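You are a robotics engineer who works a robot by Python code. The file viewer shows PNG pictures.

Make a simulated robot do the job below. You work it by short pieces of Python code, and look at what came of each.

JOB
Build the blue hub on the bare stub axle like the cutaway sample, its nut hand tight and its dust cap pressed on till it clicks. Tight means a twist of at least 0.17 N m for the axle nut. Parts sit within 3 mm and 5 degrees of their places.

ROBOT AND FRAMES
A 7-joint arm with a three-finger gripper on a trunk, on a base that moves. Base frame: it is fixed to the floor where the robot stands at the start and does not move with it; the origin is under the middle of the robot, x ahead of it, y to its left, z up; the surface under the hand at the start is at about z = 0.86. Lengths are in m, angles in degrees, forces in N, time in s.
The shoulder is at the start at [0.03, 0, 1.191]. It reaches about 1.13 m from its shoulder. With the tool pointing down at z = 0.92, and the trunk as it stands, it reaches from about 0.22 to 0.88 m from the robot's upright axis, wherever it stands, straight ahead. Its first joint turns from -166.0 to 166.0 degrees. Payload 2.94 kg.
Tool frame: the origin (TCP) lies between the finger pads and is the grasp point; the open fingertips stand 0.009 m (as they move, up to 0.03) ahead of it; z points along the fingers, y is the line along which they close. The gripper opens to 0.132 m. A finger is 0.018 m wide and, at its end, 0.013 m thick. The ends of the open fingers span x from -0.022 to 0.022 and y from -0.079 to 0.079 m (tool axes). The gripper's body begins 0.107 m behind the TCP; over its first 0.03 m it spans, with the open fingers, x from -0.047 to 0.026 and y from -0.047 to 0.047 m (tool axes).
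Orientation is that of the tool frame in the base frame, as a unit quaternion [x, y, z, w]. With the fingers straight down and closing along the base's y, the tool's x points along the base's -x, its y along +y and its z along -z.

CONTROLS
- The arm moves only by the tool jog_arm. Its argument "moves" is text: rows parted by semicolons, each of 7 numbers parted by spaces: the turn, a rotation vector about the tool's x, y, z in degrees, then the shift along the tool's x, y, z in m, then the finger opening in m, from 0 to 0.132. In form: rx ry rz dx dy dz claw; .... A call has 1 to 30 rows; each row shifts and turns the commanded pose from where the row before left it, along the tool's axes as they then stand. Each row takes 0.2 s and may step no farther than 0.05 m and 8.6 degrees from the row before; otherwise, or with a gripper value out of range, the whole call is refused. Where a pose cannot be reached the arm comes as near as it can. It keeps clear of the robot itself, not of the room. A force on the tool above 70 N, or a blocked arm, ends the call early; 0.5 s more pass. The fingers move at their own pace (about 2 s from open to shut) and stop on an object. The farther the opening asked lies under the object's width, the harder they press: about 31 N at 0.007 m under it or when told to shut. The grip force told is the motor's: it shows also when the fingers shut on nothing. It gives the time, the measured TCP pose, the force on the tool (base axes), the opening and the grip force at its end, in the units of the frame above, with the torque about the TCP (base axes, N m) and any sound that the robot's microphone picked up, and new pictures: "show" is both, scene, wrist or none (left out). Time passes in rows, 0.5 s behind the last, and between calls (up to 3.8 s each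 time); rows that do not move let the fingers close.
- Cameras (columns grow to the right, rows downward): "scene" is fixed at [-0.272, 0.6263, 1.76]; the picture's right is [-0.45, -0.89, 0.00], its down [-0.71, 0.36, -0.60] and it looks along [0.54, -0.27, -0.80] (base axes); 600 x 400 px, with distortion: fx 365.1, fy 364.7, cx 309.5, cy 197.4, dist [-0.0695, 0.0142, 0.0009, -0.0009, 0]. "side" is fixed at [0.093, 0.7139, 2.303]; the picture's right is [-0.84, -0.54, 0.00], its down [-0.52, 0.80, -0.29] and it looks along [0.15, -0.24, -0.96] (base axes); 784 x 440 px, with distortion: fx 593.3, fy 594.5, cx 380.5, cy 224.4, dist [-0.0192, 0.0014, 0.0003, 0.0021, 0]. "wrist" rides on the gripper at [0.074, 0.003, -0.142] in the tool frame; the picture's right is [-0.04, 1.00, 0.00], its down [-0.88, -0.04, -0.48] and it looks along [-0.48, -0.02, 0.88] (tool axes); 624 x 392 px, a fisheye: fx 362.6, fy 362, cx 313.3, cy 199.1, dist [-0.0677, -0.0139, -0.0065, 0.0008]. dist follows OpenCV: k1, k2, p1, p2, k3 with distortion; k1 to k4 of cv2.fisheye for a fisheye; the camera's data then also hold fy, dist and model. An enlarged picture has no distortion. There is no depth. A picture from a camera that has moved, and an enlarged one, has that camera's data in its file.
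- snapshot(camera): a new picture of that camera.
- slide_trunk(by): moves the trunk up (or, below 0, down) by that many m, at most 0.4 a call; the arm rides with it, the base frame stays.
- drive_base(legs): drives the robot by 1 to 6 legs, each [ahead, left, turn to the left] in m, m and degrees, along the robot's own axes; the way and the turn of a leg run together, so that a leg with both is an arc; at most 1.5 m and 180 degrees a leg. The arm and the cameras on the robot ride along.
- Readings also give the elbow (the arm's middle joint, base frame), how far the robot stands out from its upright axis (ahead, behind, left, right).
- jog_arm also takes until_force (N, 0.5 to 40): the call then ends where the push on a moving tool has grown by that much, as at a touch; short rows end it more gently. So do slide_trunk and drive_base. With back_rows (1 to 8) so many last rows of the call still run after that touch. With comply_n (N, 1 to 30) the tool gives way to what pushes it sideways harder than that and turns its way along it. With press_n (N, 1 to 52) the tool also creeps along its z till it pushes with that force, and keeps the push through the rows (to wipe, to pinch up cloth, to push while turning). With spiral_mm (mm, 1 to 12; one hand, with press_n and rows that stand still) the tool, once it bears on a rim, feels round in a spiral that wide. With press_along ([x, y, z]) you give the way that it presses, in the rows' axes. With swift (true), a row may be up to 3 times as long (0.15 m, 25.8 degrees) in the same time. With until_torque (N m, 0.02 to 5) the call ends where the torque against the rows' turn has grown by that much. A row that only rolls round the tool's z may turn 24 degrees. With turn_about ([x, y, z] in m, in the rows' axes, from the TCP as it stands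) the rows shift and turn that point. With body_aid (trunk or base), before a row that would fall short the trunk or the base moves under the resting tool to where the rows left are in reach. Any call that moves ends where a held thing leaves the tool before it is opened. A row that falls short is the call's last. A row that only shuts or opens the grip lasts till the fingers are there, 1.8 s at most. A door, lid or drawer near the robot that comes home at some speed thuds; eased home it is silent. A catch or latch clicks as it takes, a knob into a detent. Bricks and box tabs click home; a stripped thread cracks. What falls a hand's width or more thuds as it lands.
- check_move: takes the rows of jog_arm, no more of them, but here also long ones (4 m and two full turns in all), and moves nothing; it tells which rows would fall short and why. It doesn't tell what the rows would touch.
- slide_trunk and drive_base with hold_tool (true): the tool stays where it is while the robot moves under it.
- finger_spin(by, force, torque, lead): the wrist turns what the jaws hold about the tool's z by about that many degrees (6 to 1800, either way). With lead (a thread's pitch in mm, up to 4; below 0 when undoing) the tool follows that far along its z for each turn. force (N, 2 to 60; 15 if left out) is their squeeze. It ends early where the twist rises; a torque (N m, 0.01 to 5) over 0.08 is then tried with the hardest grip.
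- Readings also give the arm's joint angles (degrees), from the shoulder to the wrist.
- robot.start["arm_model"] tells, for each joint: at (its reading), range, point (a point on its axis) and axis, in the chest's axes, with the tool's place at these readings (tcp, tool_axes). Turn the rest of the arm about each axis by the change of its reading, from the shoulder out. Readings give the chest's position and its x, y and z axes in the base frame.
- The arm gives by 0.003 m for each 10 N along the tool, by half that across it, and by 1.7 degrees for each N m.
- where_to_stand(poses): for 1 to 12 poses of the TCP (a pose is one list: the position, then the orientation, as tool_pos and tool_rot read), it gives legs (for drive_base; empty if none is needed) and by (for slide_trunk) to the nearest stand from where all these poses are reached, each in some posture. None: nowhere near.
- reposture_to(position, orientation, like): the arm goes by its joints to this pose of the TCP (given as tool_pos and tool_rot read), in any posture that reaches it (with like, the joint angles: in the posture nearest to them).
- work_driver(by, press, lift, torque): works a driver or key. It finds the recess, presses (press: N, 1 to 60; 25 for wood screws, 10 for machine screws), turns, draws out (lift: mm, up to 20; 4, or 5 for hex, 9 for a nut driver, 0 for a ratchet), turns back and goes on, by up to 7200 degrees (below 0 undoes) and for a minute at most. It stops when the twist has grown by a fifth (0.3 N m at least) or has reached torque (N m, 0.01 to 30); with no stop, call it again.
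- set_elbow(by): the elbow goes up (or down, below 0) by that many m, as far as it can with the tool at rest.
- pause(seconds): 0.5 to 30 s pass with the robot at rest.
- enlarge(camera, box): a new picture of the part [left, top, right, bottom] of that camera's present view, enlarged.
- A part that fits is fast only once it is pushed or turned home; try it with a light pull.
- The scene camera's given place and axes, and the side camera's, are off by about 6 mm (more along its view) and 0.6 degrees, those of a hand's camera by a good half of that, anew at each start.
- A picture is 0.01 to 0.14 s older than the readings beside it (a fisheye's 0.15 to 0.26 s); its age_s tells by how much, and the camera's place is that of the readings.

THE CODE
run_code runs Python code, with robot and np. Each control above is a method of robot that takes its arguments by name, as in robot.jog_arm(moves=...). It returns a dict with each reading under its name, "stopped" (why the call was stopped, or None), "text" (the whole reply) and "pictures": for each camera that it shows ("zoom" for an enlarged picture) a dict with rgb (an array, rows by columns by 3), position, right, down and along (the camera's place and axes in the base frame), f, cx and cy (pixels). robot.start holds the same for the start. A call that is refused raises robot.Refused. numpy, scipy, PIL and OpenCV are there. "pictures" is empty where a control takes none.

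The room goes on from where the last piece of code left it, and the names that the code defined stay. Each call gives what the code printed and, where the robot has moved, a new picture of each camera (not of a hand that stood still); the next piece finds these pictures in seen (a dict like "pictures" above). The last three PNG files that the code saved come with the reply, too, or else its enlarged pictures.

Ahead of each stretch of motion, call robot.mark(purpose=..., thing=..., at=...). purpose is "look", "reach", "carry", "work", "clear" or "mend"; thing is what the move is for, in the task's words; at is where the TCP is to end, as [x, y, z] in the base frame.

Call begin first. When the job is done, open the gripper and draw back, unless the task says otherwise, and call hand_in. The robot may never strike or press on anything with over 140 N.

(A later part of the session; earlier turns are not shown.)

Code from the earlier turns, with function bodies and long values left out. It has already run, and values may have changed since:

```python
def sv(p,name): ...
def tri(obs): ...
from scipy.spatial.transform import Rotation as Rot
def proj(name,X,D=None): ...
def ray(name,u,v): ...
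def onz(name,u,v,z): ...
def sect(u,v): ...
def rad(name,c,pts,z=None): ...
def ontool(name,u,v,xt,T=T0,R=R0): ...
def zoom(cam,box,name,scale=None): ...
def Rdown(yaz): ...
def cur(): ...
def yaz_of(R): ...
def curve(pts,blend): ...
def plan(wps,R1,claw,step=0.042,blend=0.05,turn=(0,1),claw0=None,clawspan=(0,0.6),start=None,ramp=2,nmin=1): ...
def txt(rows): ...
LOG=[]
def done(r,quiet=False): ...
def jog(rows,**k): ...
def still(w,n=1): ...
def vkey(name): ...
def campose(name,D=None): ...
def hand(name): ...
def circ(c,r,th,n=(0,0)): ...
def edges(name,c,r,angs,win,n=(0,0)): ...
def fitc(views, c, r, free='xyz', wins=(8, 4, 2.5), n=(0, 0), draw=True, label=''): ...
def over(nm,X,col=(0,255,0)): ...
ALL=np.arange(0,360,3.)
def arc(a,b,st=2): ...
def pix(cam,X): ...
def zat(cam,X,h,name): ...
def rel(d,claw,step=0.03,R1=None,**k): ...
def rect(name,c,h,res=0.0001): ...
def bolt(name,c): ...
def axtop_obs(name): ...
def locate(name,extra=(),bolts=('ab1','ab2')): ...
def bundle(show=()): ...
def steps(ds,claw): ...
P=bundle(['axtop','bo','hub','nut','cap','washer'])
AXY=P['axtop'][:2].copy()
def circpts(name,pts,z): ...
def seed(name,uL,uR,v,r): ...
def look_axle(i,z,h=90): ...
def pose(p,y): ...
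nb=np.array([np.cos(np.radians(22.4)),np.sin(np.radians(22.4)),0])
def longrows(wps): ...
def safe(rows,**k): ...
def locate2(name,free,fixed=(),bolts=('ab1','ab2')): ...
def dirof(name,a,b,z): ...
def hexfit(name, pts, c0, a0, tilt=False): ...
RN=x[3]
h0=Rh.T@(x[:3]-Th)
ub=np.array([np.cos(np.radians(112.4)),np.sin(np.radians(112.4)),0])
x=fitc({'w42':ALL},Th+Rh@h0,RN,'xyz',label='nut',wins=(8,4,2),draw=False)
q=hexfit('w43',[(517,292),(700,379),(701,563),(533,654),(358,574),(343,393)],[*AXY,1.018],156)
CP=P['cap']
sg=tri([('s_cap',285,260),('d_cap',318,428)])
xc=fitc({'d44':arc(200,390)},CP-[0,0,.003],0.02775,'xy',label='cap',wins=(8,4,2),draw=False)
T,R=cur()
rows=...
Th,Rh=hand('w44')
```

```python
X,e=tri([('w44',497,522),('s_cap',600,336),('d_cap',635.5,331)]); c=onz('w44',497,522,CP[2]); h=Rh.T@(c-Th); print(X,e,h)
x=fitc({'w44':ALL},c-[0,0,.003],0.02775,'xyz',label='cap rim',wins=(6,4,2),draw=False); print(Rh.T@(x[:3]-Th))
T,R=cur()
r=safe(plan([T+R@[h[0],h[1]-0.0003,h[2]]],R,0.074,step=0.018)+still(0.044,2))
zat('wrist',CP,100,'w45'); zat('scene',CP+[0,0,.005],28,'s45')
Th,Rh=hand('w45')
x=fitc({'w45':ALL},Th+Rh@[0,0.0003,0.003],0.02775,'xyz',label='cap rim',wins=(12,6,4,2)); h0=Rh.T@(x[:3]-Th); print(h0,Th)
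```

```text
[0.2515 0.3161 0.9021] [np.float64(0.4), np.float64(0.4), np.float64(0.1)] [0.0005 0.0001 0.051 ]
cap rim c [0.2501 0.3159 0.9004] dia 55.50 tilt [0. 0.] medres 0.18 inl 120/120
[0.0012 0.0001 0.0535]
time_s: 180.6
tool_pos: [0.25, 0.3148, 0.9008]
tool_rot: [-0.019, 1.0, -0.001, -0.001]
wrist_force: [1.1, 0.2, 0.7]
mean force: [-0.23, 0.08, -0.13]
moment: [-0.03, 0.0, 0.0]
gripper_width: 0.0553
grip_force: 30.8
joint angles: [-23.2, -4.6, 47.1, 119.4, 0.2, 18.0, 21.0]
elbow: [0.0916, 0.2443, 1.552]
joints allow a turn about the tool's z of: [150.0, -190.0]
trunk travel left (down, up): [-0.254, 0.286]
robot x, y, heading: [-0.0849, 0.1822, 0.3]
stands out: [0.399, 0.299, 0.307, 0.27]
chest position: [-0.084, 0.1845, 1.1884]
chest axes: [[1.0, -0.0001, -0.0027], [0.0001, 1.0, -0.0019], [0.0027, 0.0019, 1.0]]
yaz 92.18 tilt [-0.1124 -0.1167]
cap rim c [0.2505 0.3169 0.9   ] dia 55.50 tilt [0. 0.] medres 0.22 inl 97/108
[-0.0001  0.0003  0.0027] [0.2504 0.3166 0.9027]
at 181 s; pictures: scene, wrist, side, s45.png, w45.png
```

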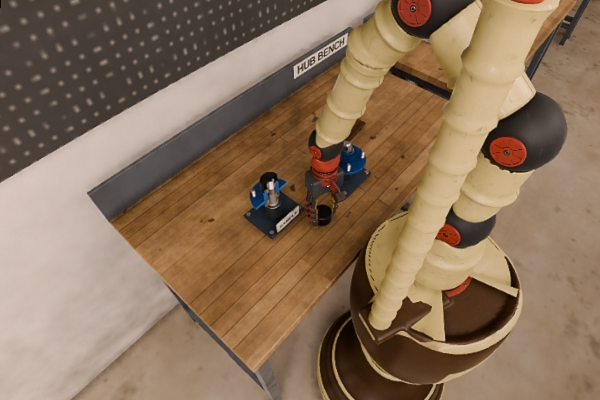

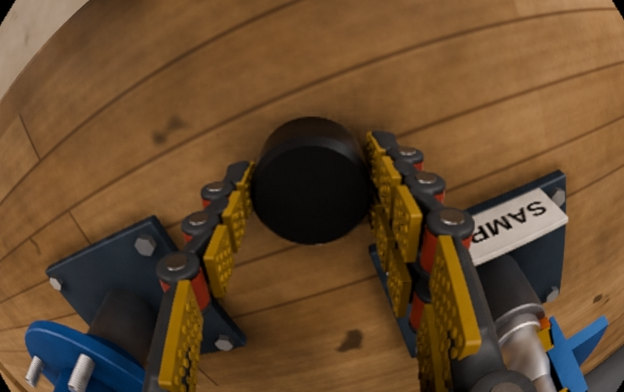

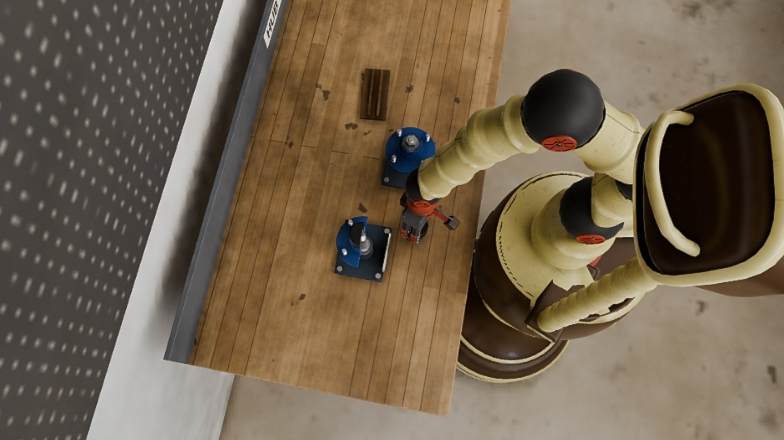

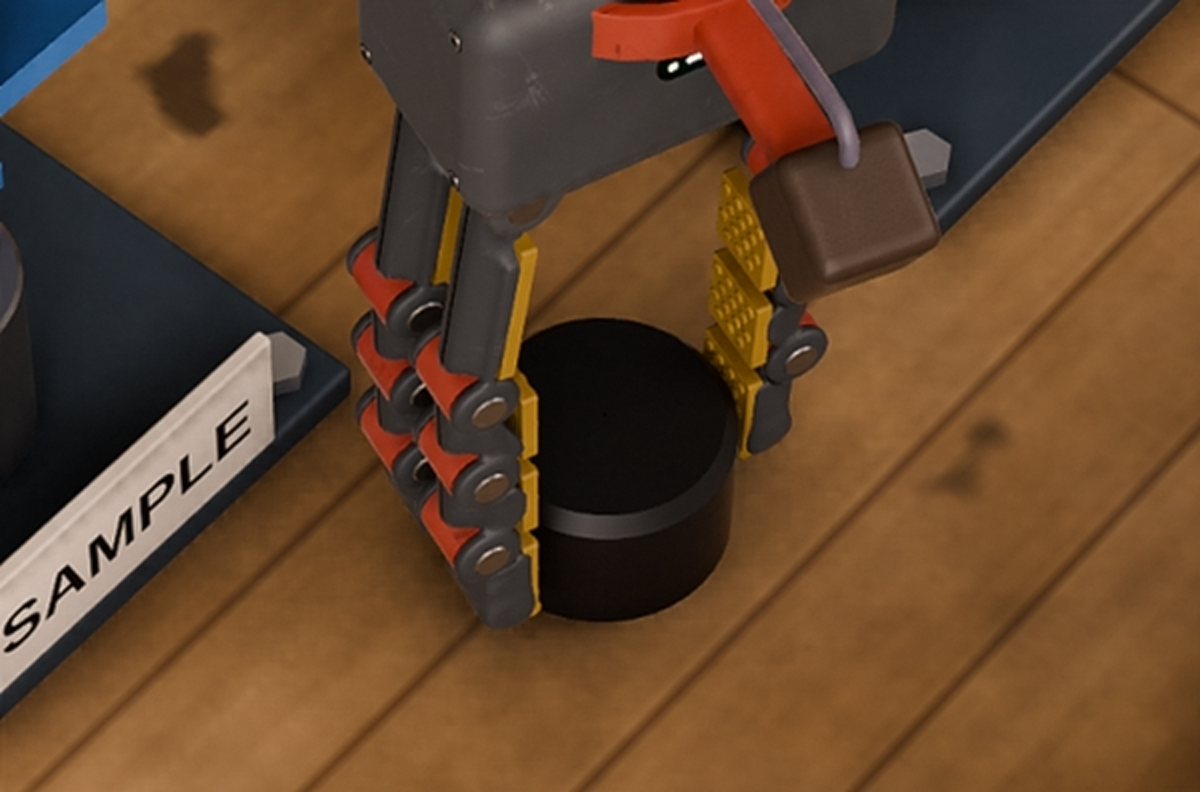

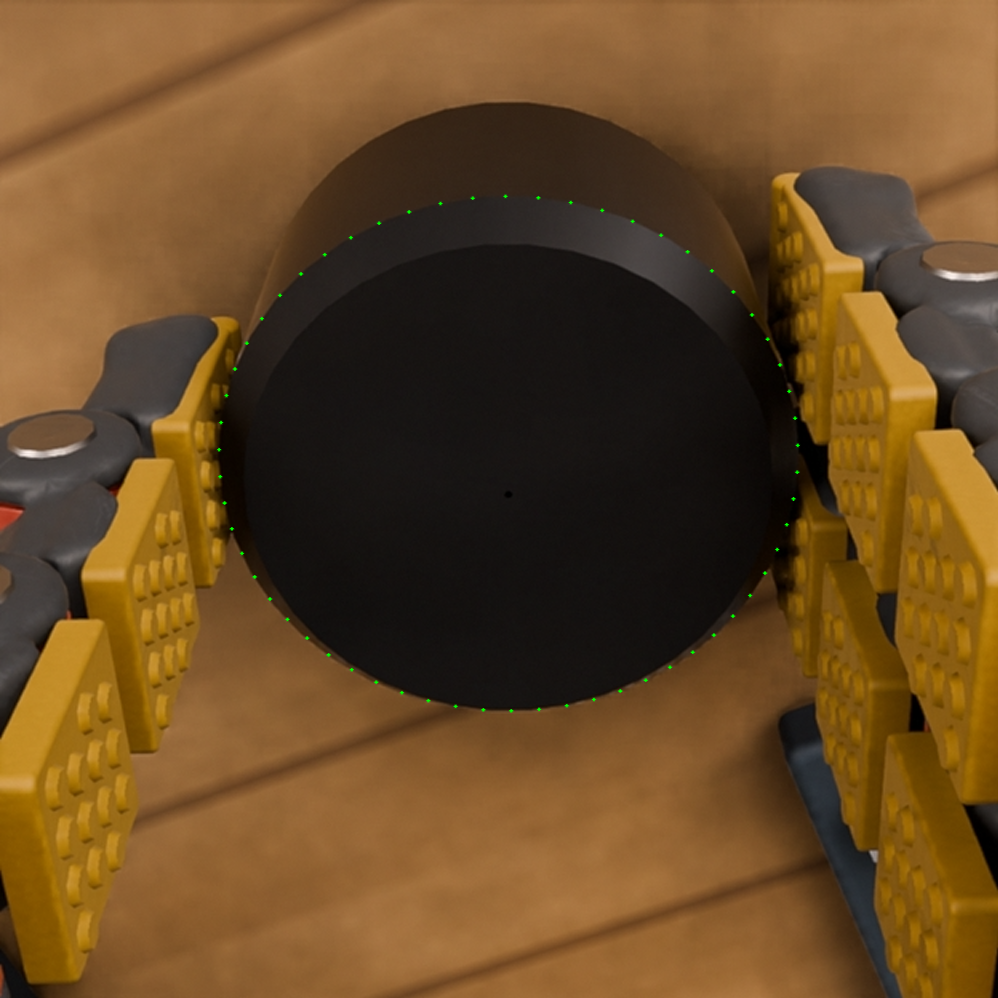

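```python
T,R=cur(); tg=AXY-[0.0008,0.0008]
robot.mark(purpose='carry',thing='dust cap',at=[*AXY,1.028])
rows=plan([[T[0],T[1],1.084],[*tg,1.084],[*tg,1.045]],Rdown(92),0.044,blend=[0.07,0.022],step=0.036,ramp=3)
r=safe(rows)
if not r['stopped']:
    zat('side',[*AXY,1.02],34,'d46'); zat('scene',[*AXY,1.01],32,'s46'); zoom('wrist',[180,0,450,270],'w46')
    Th,Rh=hand('w46')
    x=fitc({'w46':ALL},Th+Rh@h0,0.02775,'xyzab',label='cap rim',wins=(6,4,2)); print(Rh.T@(x[:3]-Th),Th)
```

```text
time_s: 183.9
tool_pos: [0.3589, 0.1773, 1.0445]
tool_rot: [-0.019, 1.0, -0.001, -0.001]
wrist_force: [-0.8, -0.5, -1.1]
moment: [0.0, 0.01, -0.02]
gripper_width: 0.0553
grip_force: 30.7
joint angles: [0.7, -6.9, 32.6, 112.7, 0.1, 41.5, -2.9]
elbow: [0.0479, 0.1775, 1.5948]
joints allow a turn about the tool's z of: [170.0, -170.0]
trunk travel left (down, up): [-0.254, 0.286]
robot x, y, heading: [-0.0849, 0.1822, 0.3]
stands out: [0.499, 0.299, 0.305, 0.27]
chest position: [-0.0833, 0.183, 1.1898]
chest axes: [[1.0, -0.0002, -0.0031], [0.0002, 1.0, -0.0009], [0.0031, 0.0009, 1.0]]
yaz 92.18 tilt [-0.1124 -0.1167]
cap rim c [0.3585 0.1795 1.0439] dia 55.50 tilt [0.39 0.01] medres 0.22 inl 99/112
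[0.     0.0003 0.0026] [0.3585 0.1792 1.0465]
at 184 s; pictures: scene, wrist, side, d46.png, s46.png, w46.png
```

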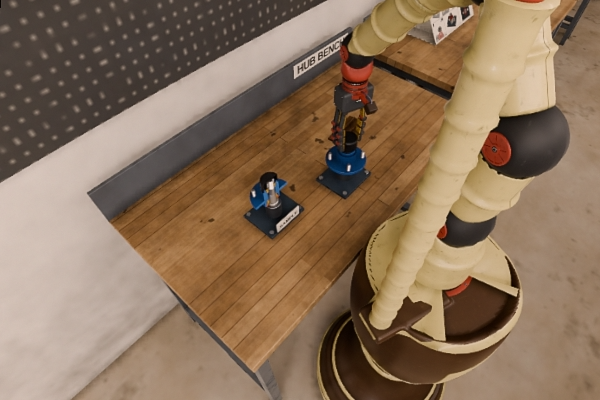

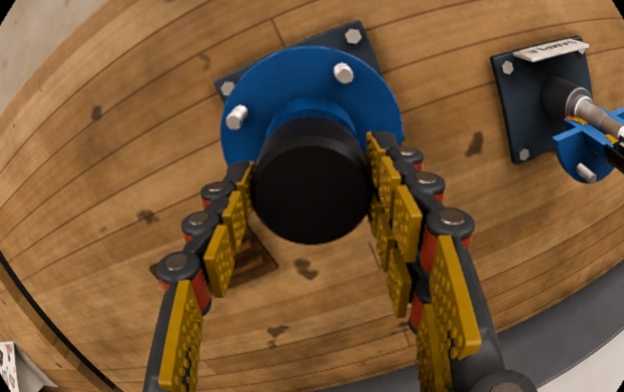

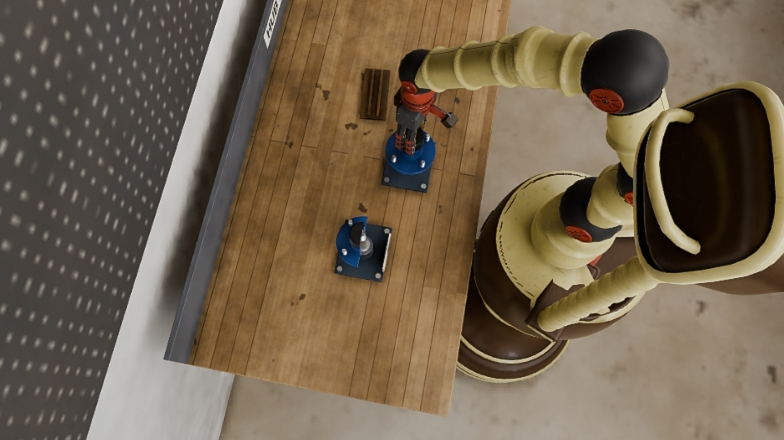

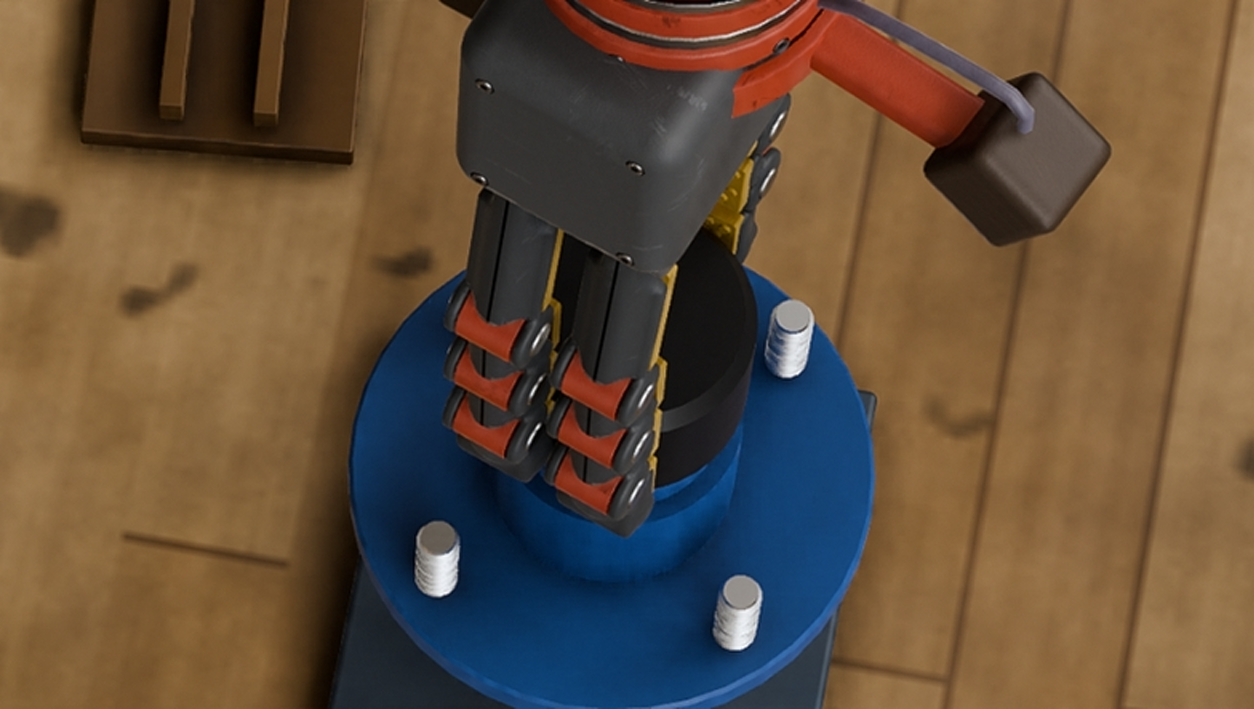

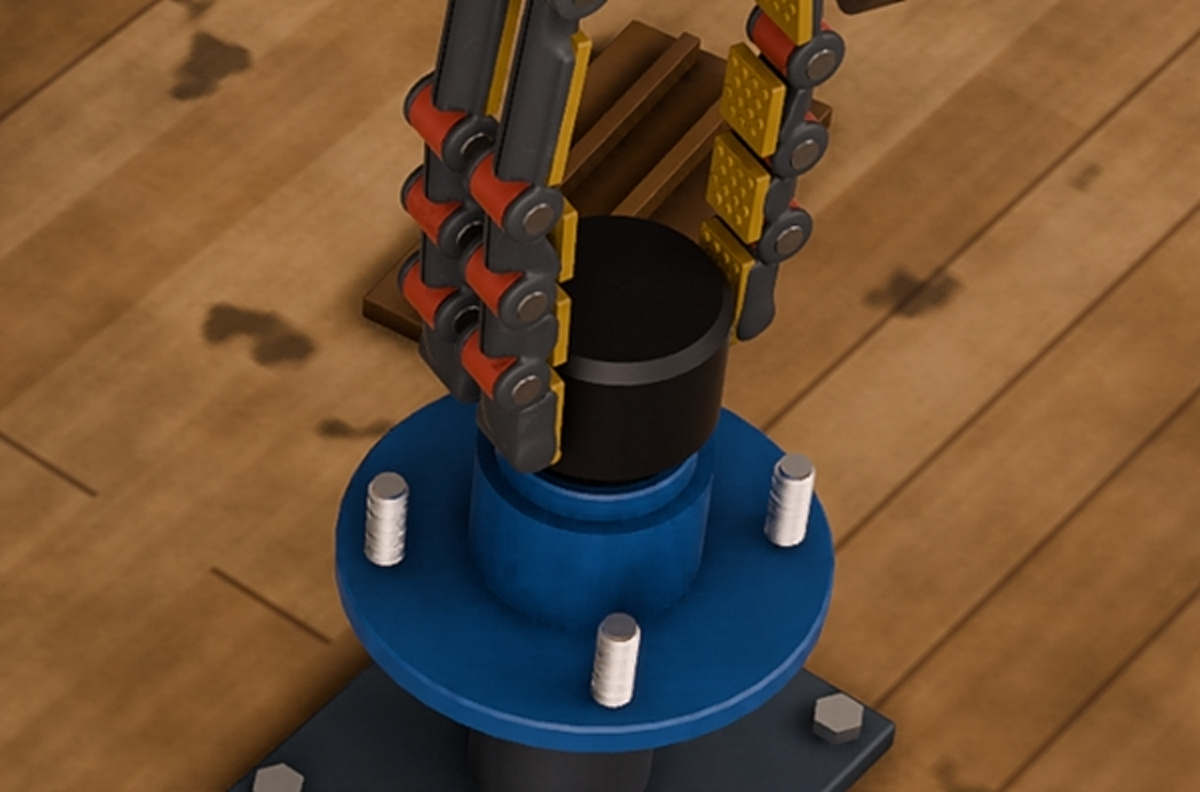

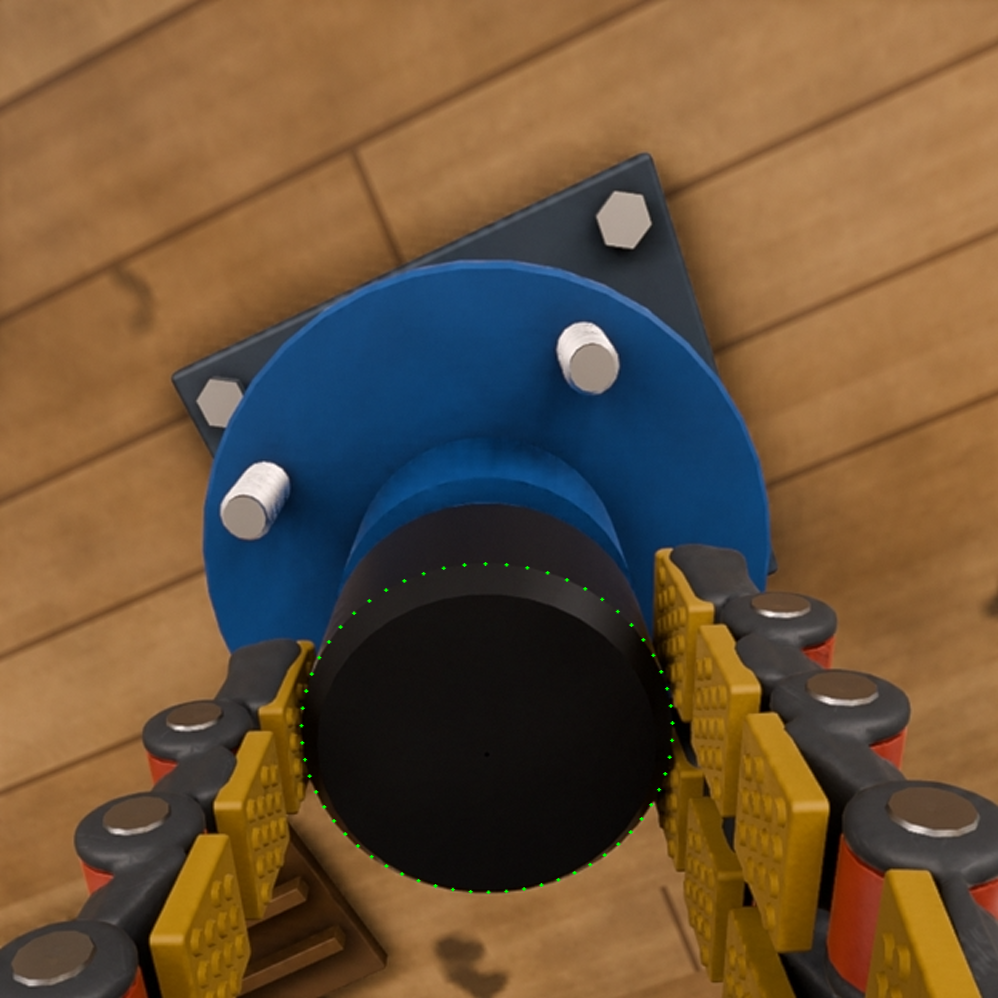

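```python
S=locate2('w46',[[('s46',619,627),('d46',741,591),('w46',592,368)],[('s46',795,466),('d46',793,316),('w46',244,516)],[('s46',526,390),('w46',780,603)],[('s46',531,307),('w46',841,686)],[('s46',538,219),('w46',933,809)],[('s46',790,241),('w46',194,715)],[('s46',805,155),('w46',135,815)],[('s46',819,63),('w46',53,956)],[('s46',617,288),('w46',487,754)]],[('w46',P['ab3'],np.array([221,403]))],bolts=('ab2',))
print(S)
Th,Rh=hand('w46'); print(Th,np.degrees(Rh[:2,2]))
x=fitc({'w46':ALL,'s46':np.r_[arc(130,200),arc(270,345)]},Th+Rh@h0,0.02775,'xyzab',label='cap rim',wins=(4,2),draw=False)
xb=fitc({'w46':arc(130,235),'s46':arc(125,215),'d46':arc(140,190)},x[:3]-[0,0,0.032],0.02775,'xyz',label='cap bottom',wins=(4,2),draw=False)
xh=fitc({'w46':arc(135,230),'s46':arc(70,220),'d46':arc(140,200)},[*AXY,0.9936],0.02875,'xyzr',label='hub shoulder',wins=(4,2),draw=False)
xt=fitc({'s41':arc(50,250),'d41':arc(20,210),'w41b':arc(220,360)},[*AXY,1.0016],0.021,'xyz',label='hub top',wins=(3,2),draw=False)
```

```text
view [-0.2784  0.753  -0.4747] [ 0.0511 -0.0513 -0.0376] [-0.6  0.4  0.8  0.2 -0.  -1.  -1.1  0.5 -0.6 -0.9  0.1 -0.2 -0.6 -0.4  0.1 -0.6  0.6  0.6  0.2  0.4  0.5  0.6  0.1  0.3  0.1  0.1  0.   0.  -0.3 -0.1 -0.1
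 -0.1 -0.3 -0.1 -0.1 -0.1  1.3  0.9  0.3  0.5 -0.7 -0.6 -0.2 -0.4]
[[0.3146 0.198  0.9847]
 [0.3412 0.1326 0.9846]
 [0.3338 0.2179 1.0537]
 [0.334  0.2187 1.0793]
 [0.3339 0.2193 1.1057]
 [0.3499 0.1384 1.0533]
 [0.3508 0.1373 1.0784]
 [0.3504 0.1372 1.1052]
 [0.3592 0.1791 1.0478]]
[0.3588 0.1788 1.0472] [ 0.249  -0.0708]
cap rim c [0.3591 0.179  1.0439] dia 55.50 tilt [-0.36  0.59] medres 0.26 inl 149/175
cap bottom c [0.3593 0.1788 1.0123] dia 55.50 tilt [0. 0.] medres 0.36 inl 104/116
hub shoulder c [0.3605 0.1788 0.994 ] dia 57.51 tilt [0. 0.] medres 0.15 inl 151/151
hub top c [0.3606 0.1786 1.0019] dia 42.00 tilt [0. 0.] medres 0.31 inl 226/242
at 184 s; pictures: none, as the robot has not moved
```

```python
r=jog(steps([[0.0012,-0.0001,-0.003],[0,0,-0.004]]+[[0,0,-0.002]]*7,0.044),until_force=6)
HS3=S[:2].copy()
def capcheck(i):
    zat('scene',[*AXY,1.01],32,'s%d'%i); zoom('wrist',[180,0,450,270],'w%d'%i)
    locate('w%d'%i,bolts=('ab2',)); Th,Rh=hand('w%d'%i)
    x=fitc({'w%d'%i:ALL},Th+Rh@h0,0.02775,'xyz',label='cap rim',wins=(8,4,2),draw=False); print('in hand',Rh.T@(x[:3]-Th))
    return fitc({'w%d'%i:ALL,'s%d'%i:np.r_[arc(130,200),arc(270,345)]},x[:3],0.02775,'xyzab',label='cap rim',wins=(6,4,2),draw=False)
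x=capcheck(47)
```

```text
time_s: 186.4
tool_pos: [0.3593, 0.1783, 1.0272]
tool_rot: [-0.019, 1.0, -0.001, -0.001]
wrist_force: [0.0, -0.7, 1.3]
moment: [-0.03, 0.0, -0.01]
gripper_width: 0.0553
grip_force: 30.6
joint angles: [0.7, -5.7, 33.8, 112.5, 0.0, 39.3, -2.8]
elbow: [0.0615, 0.1808, 1.5902]
joints allow a turn about the tool's z of: [170.0, -170.0]
trunk travel left (down, up): [-0.254, 0.286]
robot x, y, heading: [-0.0849, 0.1822, 0.3]
stands out: [0.5, 0.299, 0.305, 0.27]
chest position: [-0.0833, 0.1829, 1.1898]
chest axes: [[1.0, -0.0002, -0.003], [0.0002, 1.0, -0.0008], [0.003, 0.0008, 1.0]]
stopped in row 9: the force on the tool changed by as much as was asked; the commanded pose now lies on the row's line, as far along as the tool got
yaz 92.18 tilt [-0.1124 -0.1167]
ab2 area 132.7 [ 4.4 -0.2]
view [ 0.7347  0.0047 -0.0952] [0.0025 0.0441 0.0217] [0.2 0. ]
cap rim c [0.3607 0.1788 1.0265] dia 55.50 tilt [0. 0.] medres 0.21 inl 104/111
in hand [-0.0001  0.0002  0.0029]
cap rim c [0.3609 0.1788 1.0262] dia 55.50 tilt [-0.23  0.48] medres 0.19 inl 150/165
at 186 s; pictures: scene, wrist, side, s47.png, w47.png
```

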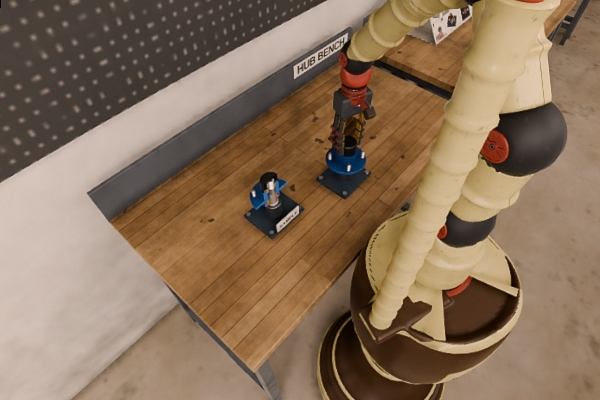

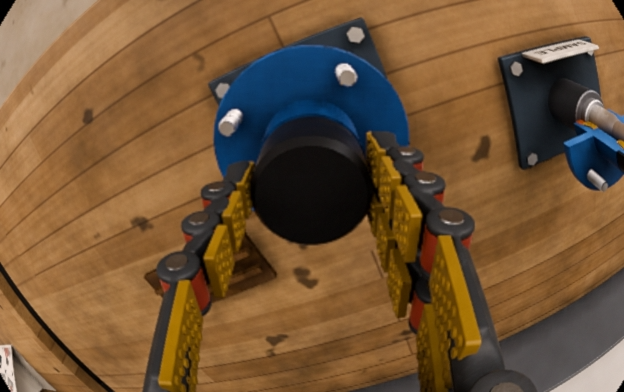

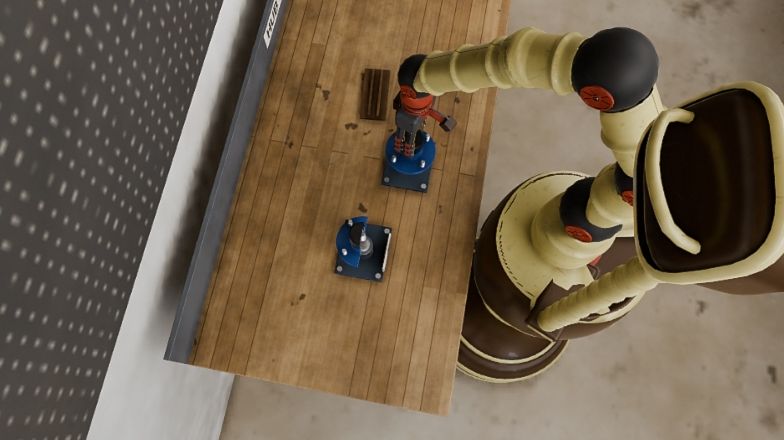

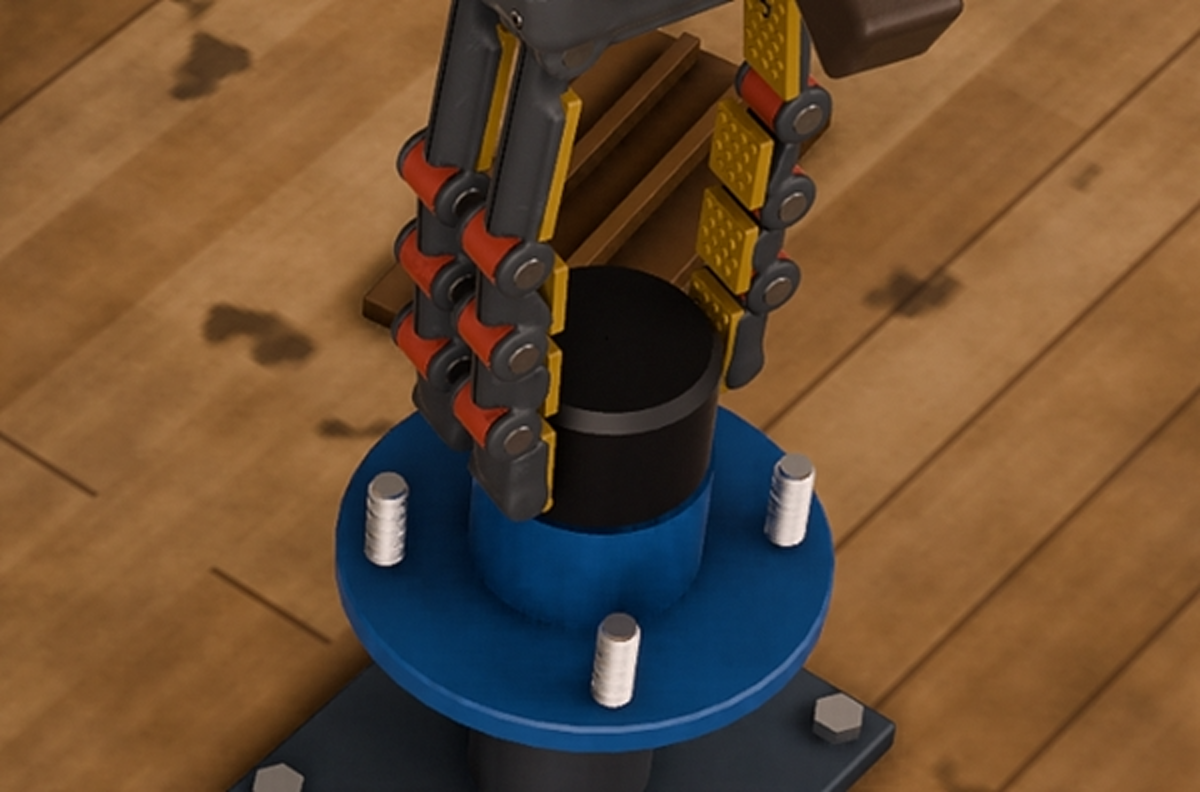

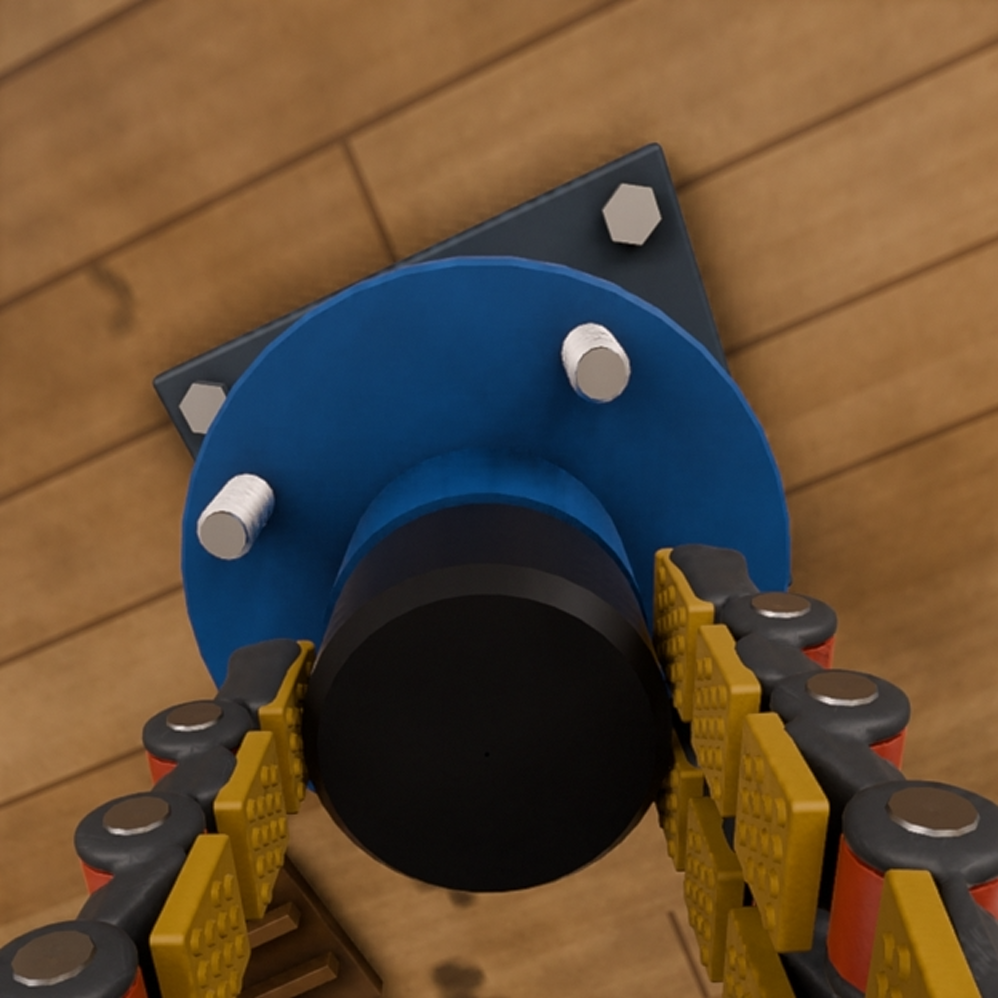

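```python
robot.mark(purpose='work',thing='dust cap',at=[*AXY,1.026])
r=jog([[0,0,0,0,0,0.002,0.044]]*4+still(0.044,2))
print([k for k in r if k not in LOG[-2]])
```

```text
time_s: 187.7
tool_pos: [0.3597, 0.1784, 1.0266]
tool_rot: [-0.018, 1.0, 0.0, -0.002]
wrist_force: [-7.5, -1.5, 15.0]
mean force: [-7.92, -0.88, 15.6]
moment: [-0.02, 0.13, -0.03]
gripper_width: 0.0553
grip_force: 30.5
joint angles: [0.7, -5.0, 33.9, 111.9, 0.0, 39.6, -2.8]
elbow: [0.0698, 0.1801, 1.5889]
joints allow a turn about the tool's z of: [170.0, -170.0]
trunk travel left (down, up): [-0.254, 0.286]
robot x, y, heading: [-0.085, 0.1822, 0.3]
stands out: [0.502, 0.299, 0.305, 0.27]
chest position: [-0.0873, 0.1821, 1.1894]
chest axes: [[1.0, -0.0002, -0.0005], [0.0002, 1.0, -0.0007], [0.0005, 0.0007, 1.0]]
heard: snap
yaz 92.06 tilt [-0.2291 -0.0041]
['mean force', 'heard', 'pictures']
at 188 s; pictures: scene, wrist, side
```

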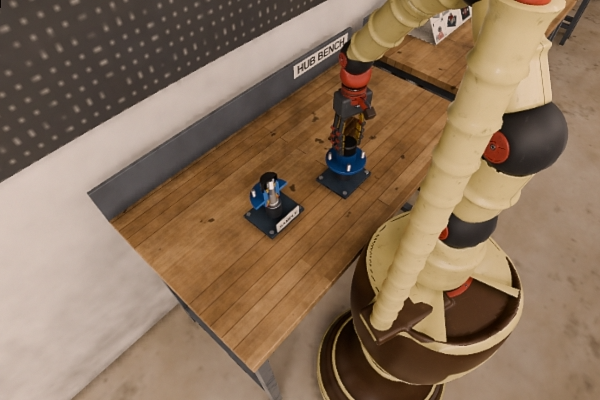

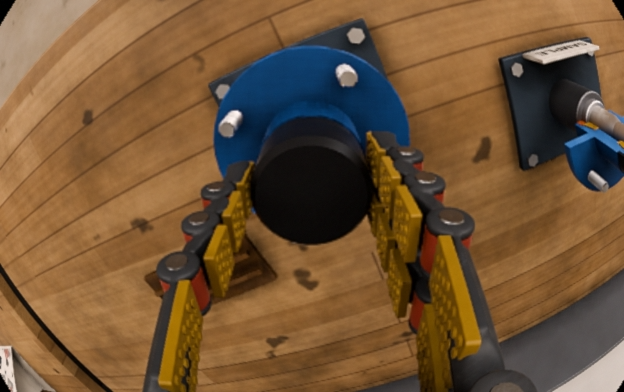

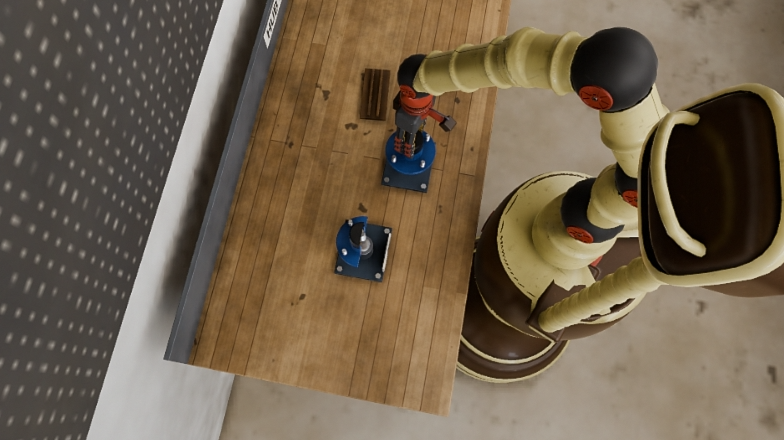

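```python
robot.mark(purpose="work", thing="dust cap", at=[float(AXY[0]),float(AXY[1]),1.029])
r=jog([[0,0,0,0,0,-0.0026,0.044]]*4+still(0.044,3))
try:
    print(r['text'])
except Exception as e:
    print(r,e)
```

```text
time_s: 189.2
tool_pos: [0.3598, 0.1785, 1.0266]
tool_rot: [-0.018, 1.0, 0.0, -0.003]
wrist_force: [-2.0, -1.3, -8.0]
mean force: [-2.84, -0.96, -6.43]
moment: [-0.06, 0.03, 0.01]
gripper_width: 0.0553
grip_force: 30.4
joint angles: [0.7, -5.5, 33.8, 112.4, 0.1, 39.5, -2.8]
elbow: [0.0642, 0.178, 1.5897]
joints allow a turn about the tool's z of: [170.0, -170.0]
trunk travel left (down, up): [-0.254, 0.286]
robot x, y, heading: [-0.0849, 0.1822, 0.3]
stands out: [0.502, 0.299, 0.305, 0.27]
chest position: [-0.0838, 0.1818, 1.1888]
chest axes: [[1.0, -0.0001, -0.0033], [0.0001, 1.0, -0.0007], [0.0033, 0.0007, 1.0]]
yaz 92.06 tilt [-0.3437 -0.0062]
time_s: 189.2
tool_pos: [0.3598, 0.1785, 1.0266]
tool_rot: [-0.018, 1.0, 0.0, -0.003]
wrist_force: [-2.0, -1.3, -8.0]
mean force: [-2.84, -0.96, -6.43]
moment: [-0.06, 0.03, 0.01]
gripper_width: 0.0553
grip_force: 30.4
joint angles: [0.7, -5.5, 33.8, 112.4, 0.1, 39.5, -2.8]
elbow: [0.0642, 0.178, 1.5897]
joints allow a turn about the tool's z of: [170.0, -170.0]
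trunk travel left (down, up): [-0.254, 0.286]
robot x, y, heading: [-0.0849, 0.1822, 0.3]
stands out: [0.502, 0.299, 0.305, 0.27]
chest position: [-0.0838, 0.1818, 1.1888]
chest axes: [[1.0, -0.0001, -0.0033], [0.0001, 1.0, -0.0007], [0.0033, 0.0007, 1.0]]
at 189 s; pictures: scene, wrist, side
```

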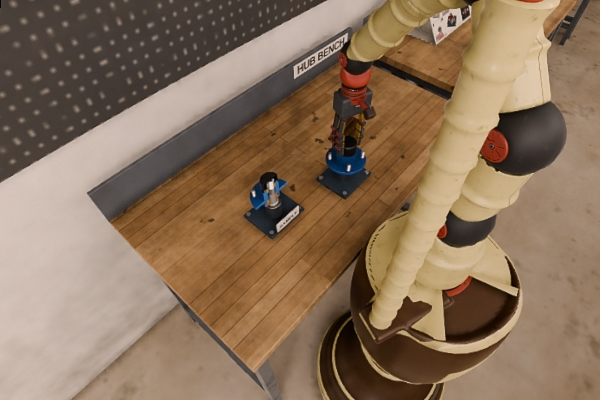

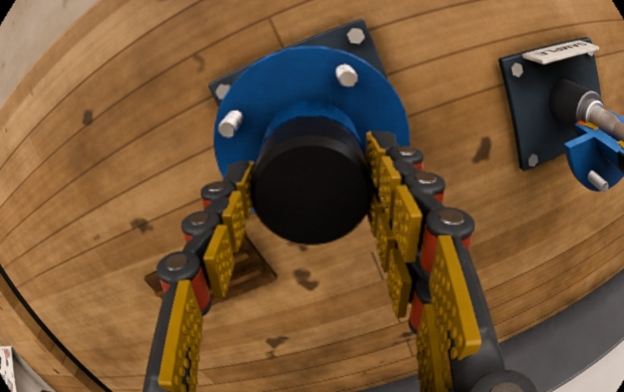

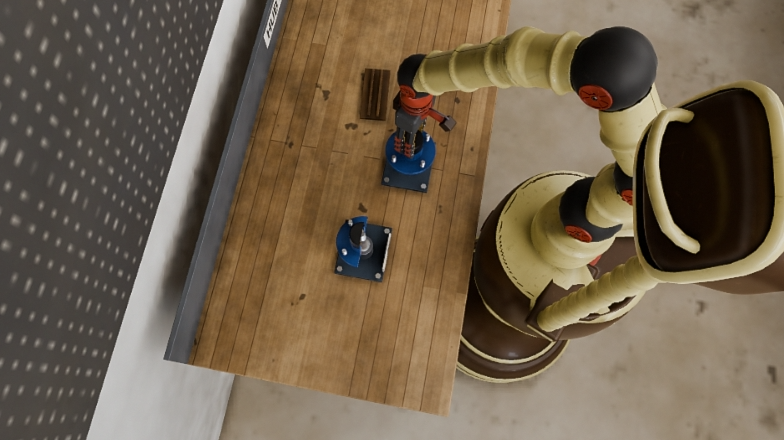

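```python
print(capcheck(48))
print(still(0.075,2))
```

```text
ab2 area 132.3 [-4.8  3.8]
view [-0.7786  0.4855  0.3426] [-0.0385 -0.0484 -0.0189] [-0.2  0.1]
cap rim c [0.3607 0.1789 1.0247] dia 55.50 tilt [0. 0.] medres 0.23 inl 100/109
in hand [-0.0001  0.0002  0.003 ]
cap rim c [0.3605 0.1789 1.025 ] dia 55.50 tilt [0.45 0.3 ] medres 0.19 inl 141/153
[0.3605 0.1789 1.025  0.0278 0.0079 0.0052]
[[0, 0, 0, 0, 0, 0, 0.075], [0, 0, 0, 0, 0, 0, 0.075]]
at 189 s; pictures: s48.png, w48.png
```

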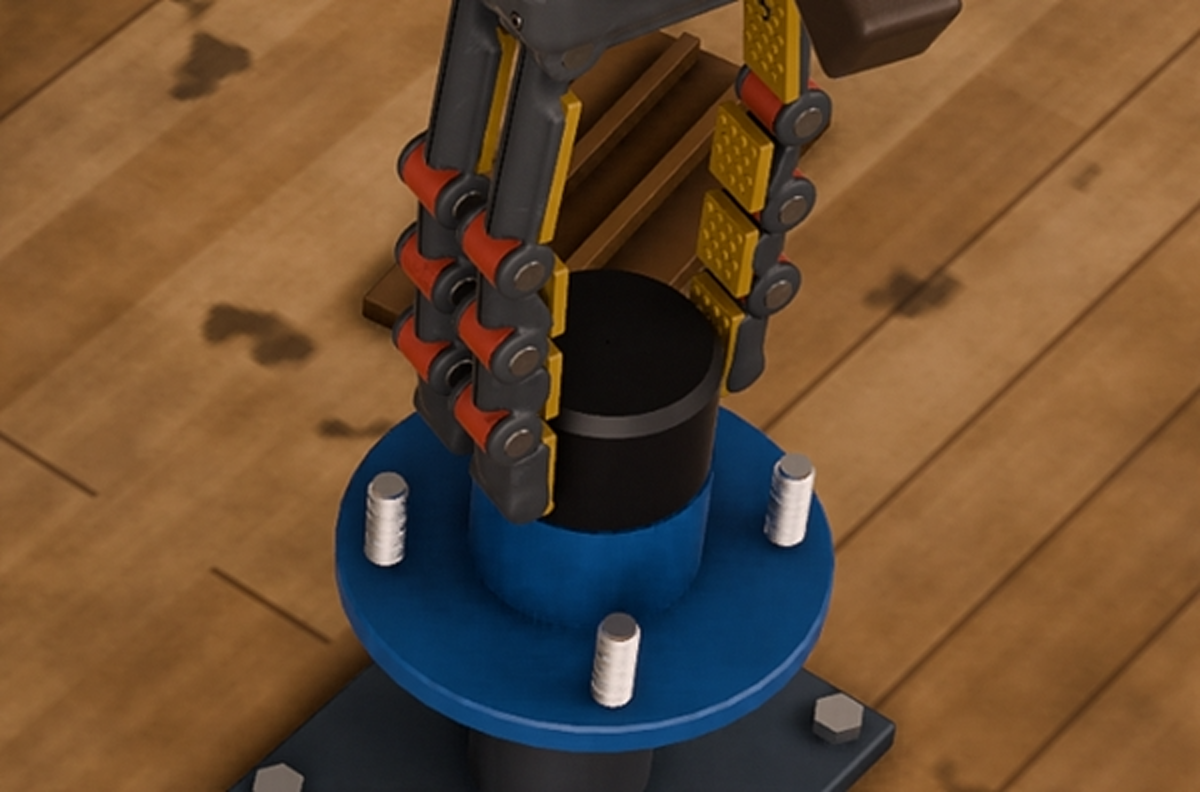

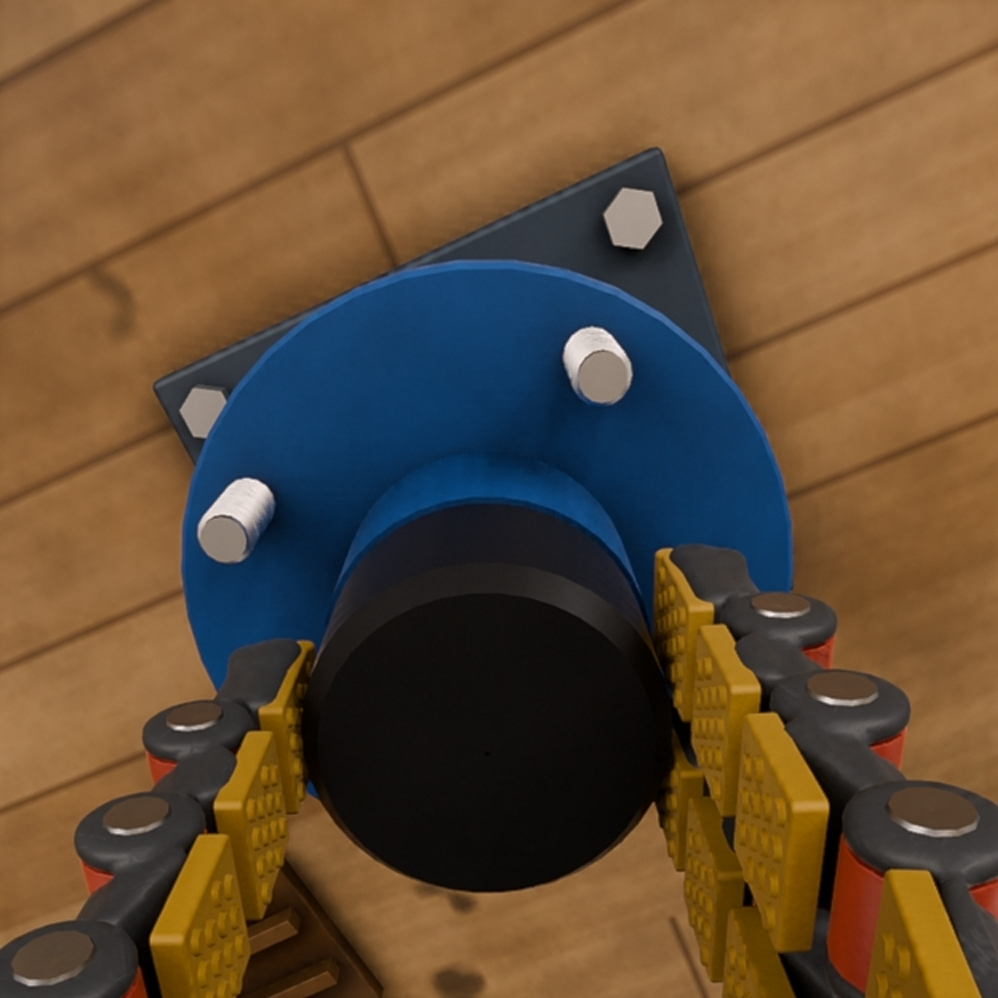

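```python
robot.mark(purpose="clear", thing="dust cap", at=[float(AXY[0]),float(AXY[1]),1.15])
rows=[[0,0,0,0,0,0.002,0.044]]+still(0.08,1)+[[0,0,0,0,0,-d,0.08] for d in (0.008,0.02,0.03,0.03,0.022,0.012)]
r=safe(rows)
zat('scene',[*AXY,0.97],45,'sF')
```

```text
time_s: 192.0
tool_pos: [0.362, 0.179, 1.1485]
tool_rot: [-0.018, 1.0, 0.002, 0.003]
wrist_force: [-0.4, -0.1, 0.2]
moment: [0.01, 0.02, 0.0]
gripper_width: 0.0804
grip_force: 0.0
joint angles: [0.6, -11.7, 25.5, 110.2, 0.3, 55.5, -2.9]
elbow: [-0.0093, 0.1785, 1.6172]
joints allow a turn about the tool's z of: [170.0, -170.0]
trunk travel left (down, up): [-0.254, 0.286]
robot x, y, heading: [-0.0849, 0.1822, 0.3]
stands out: [0.498, 0.299, 0.305, 0.27]
chest position: [-0.0834, 0.1825, 1.189]
chest axes: [[1.0, -0.0001, -0.0029], [0.0001, 1.0, -0.0009], [0.0029, 0.0009, 1.0]]
yaz 92.06 tilt [0.3395 0.2353]
at 192 s; pictures: scene, wrist, side, sF.png
```

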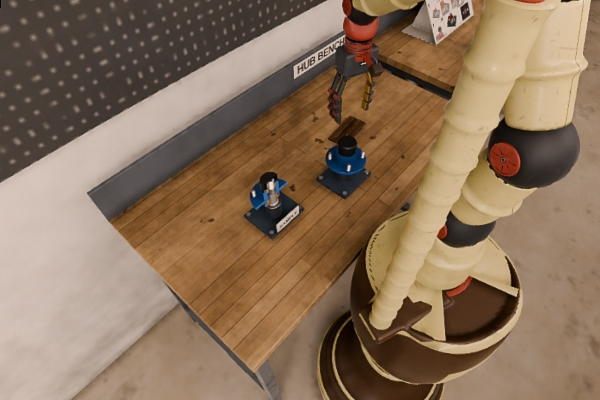

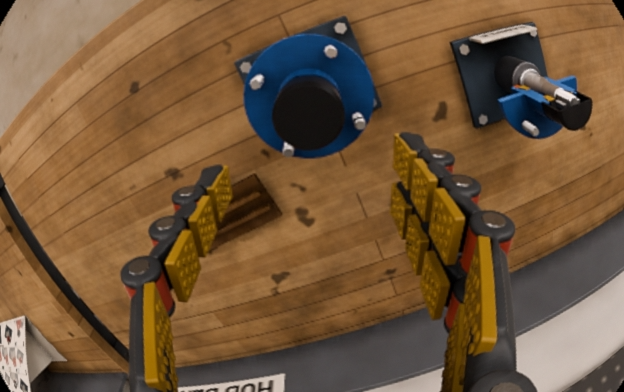

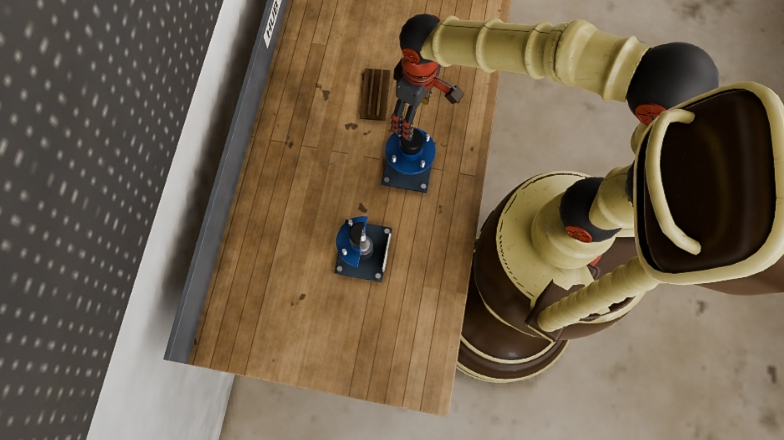

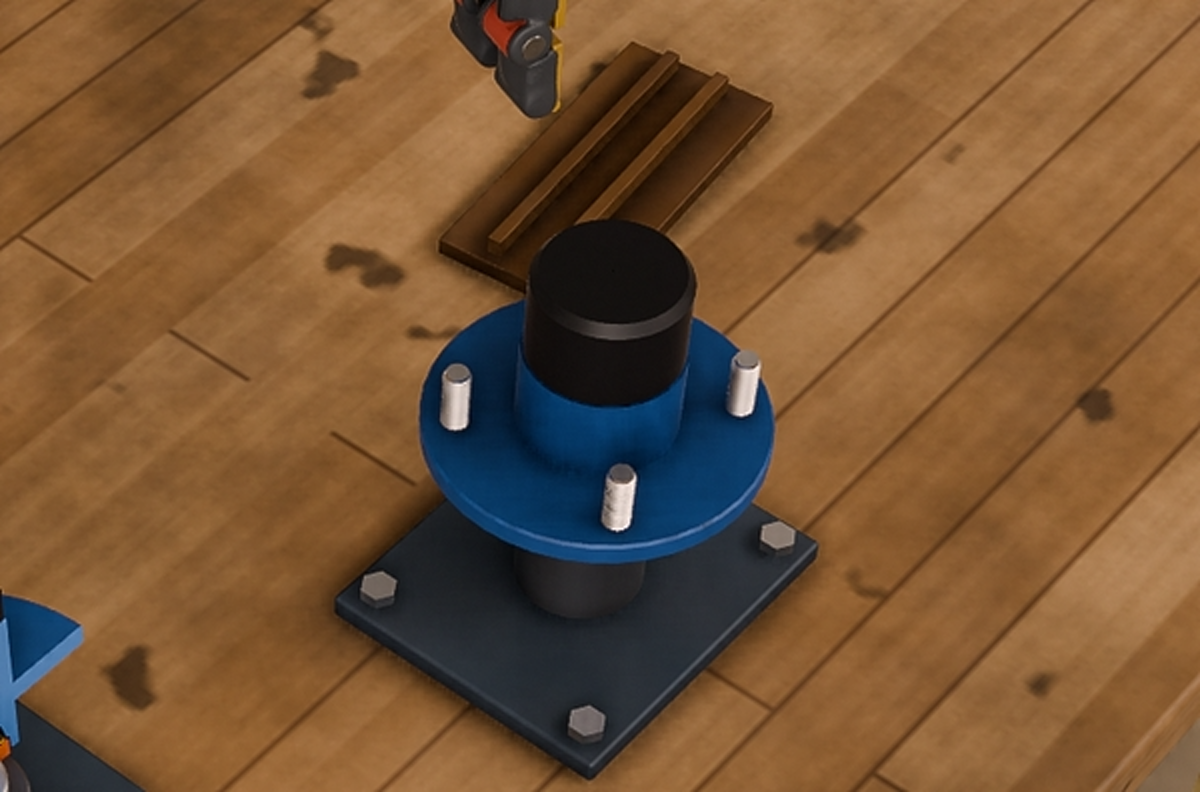

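Request:
hand_in()

```text
Handed in.
```

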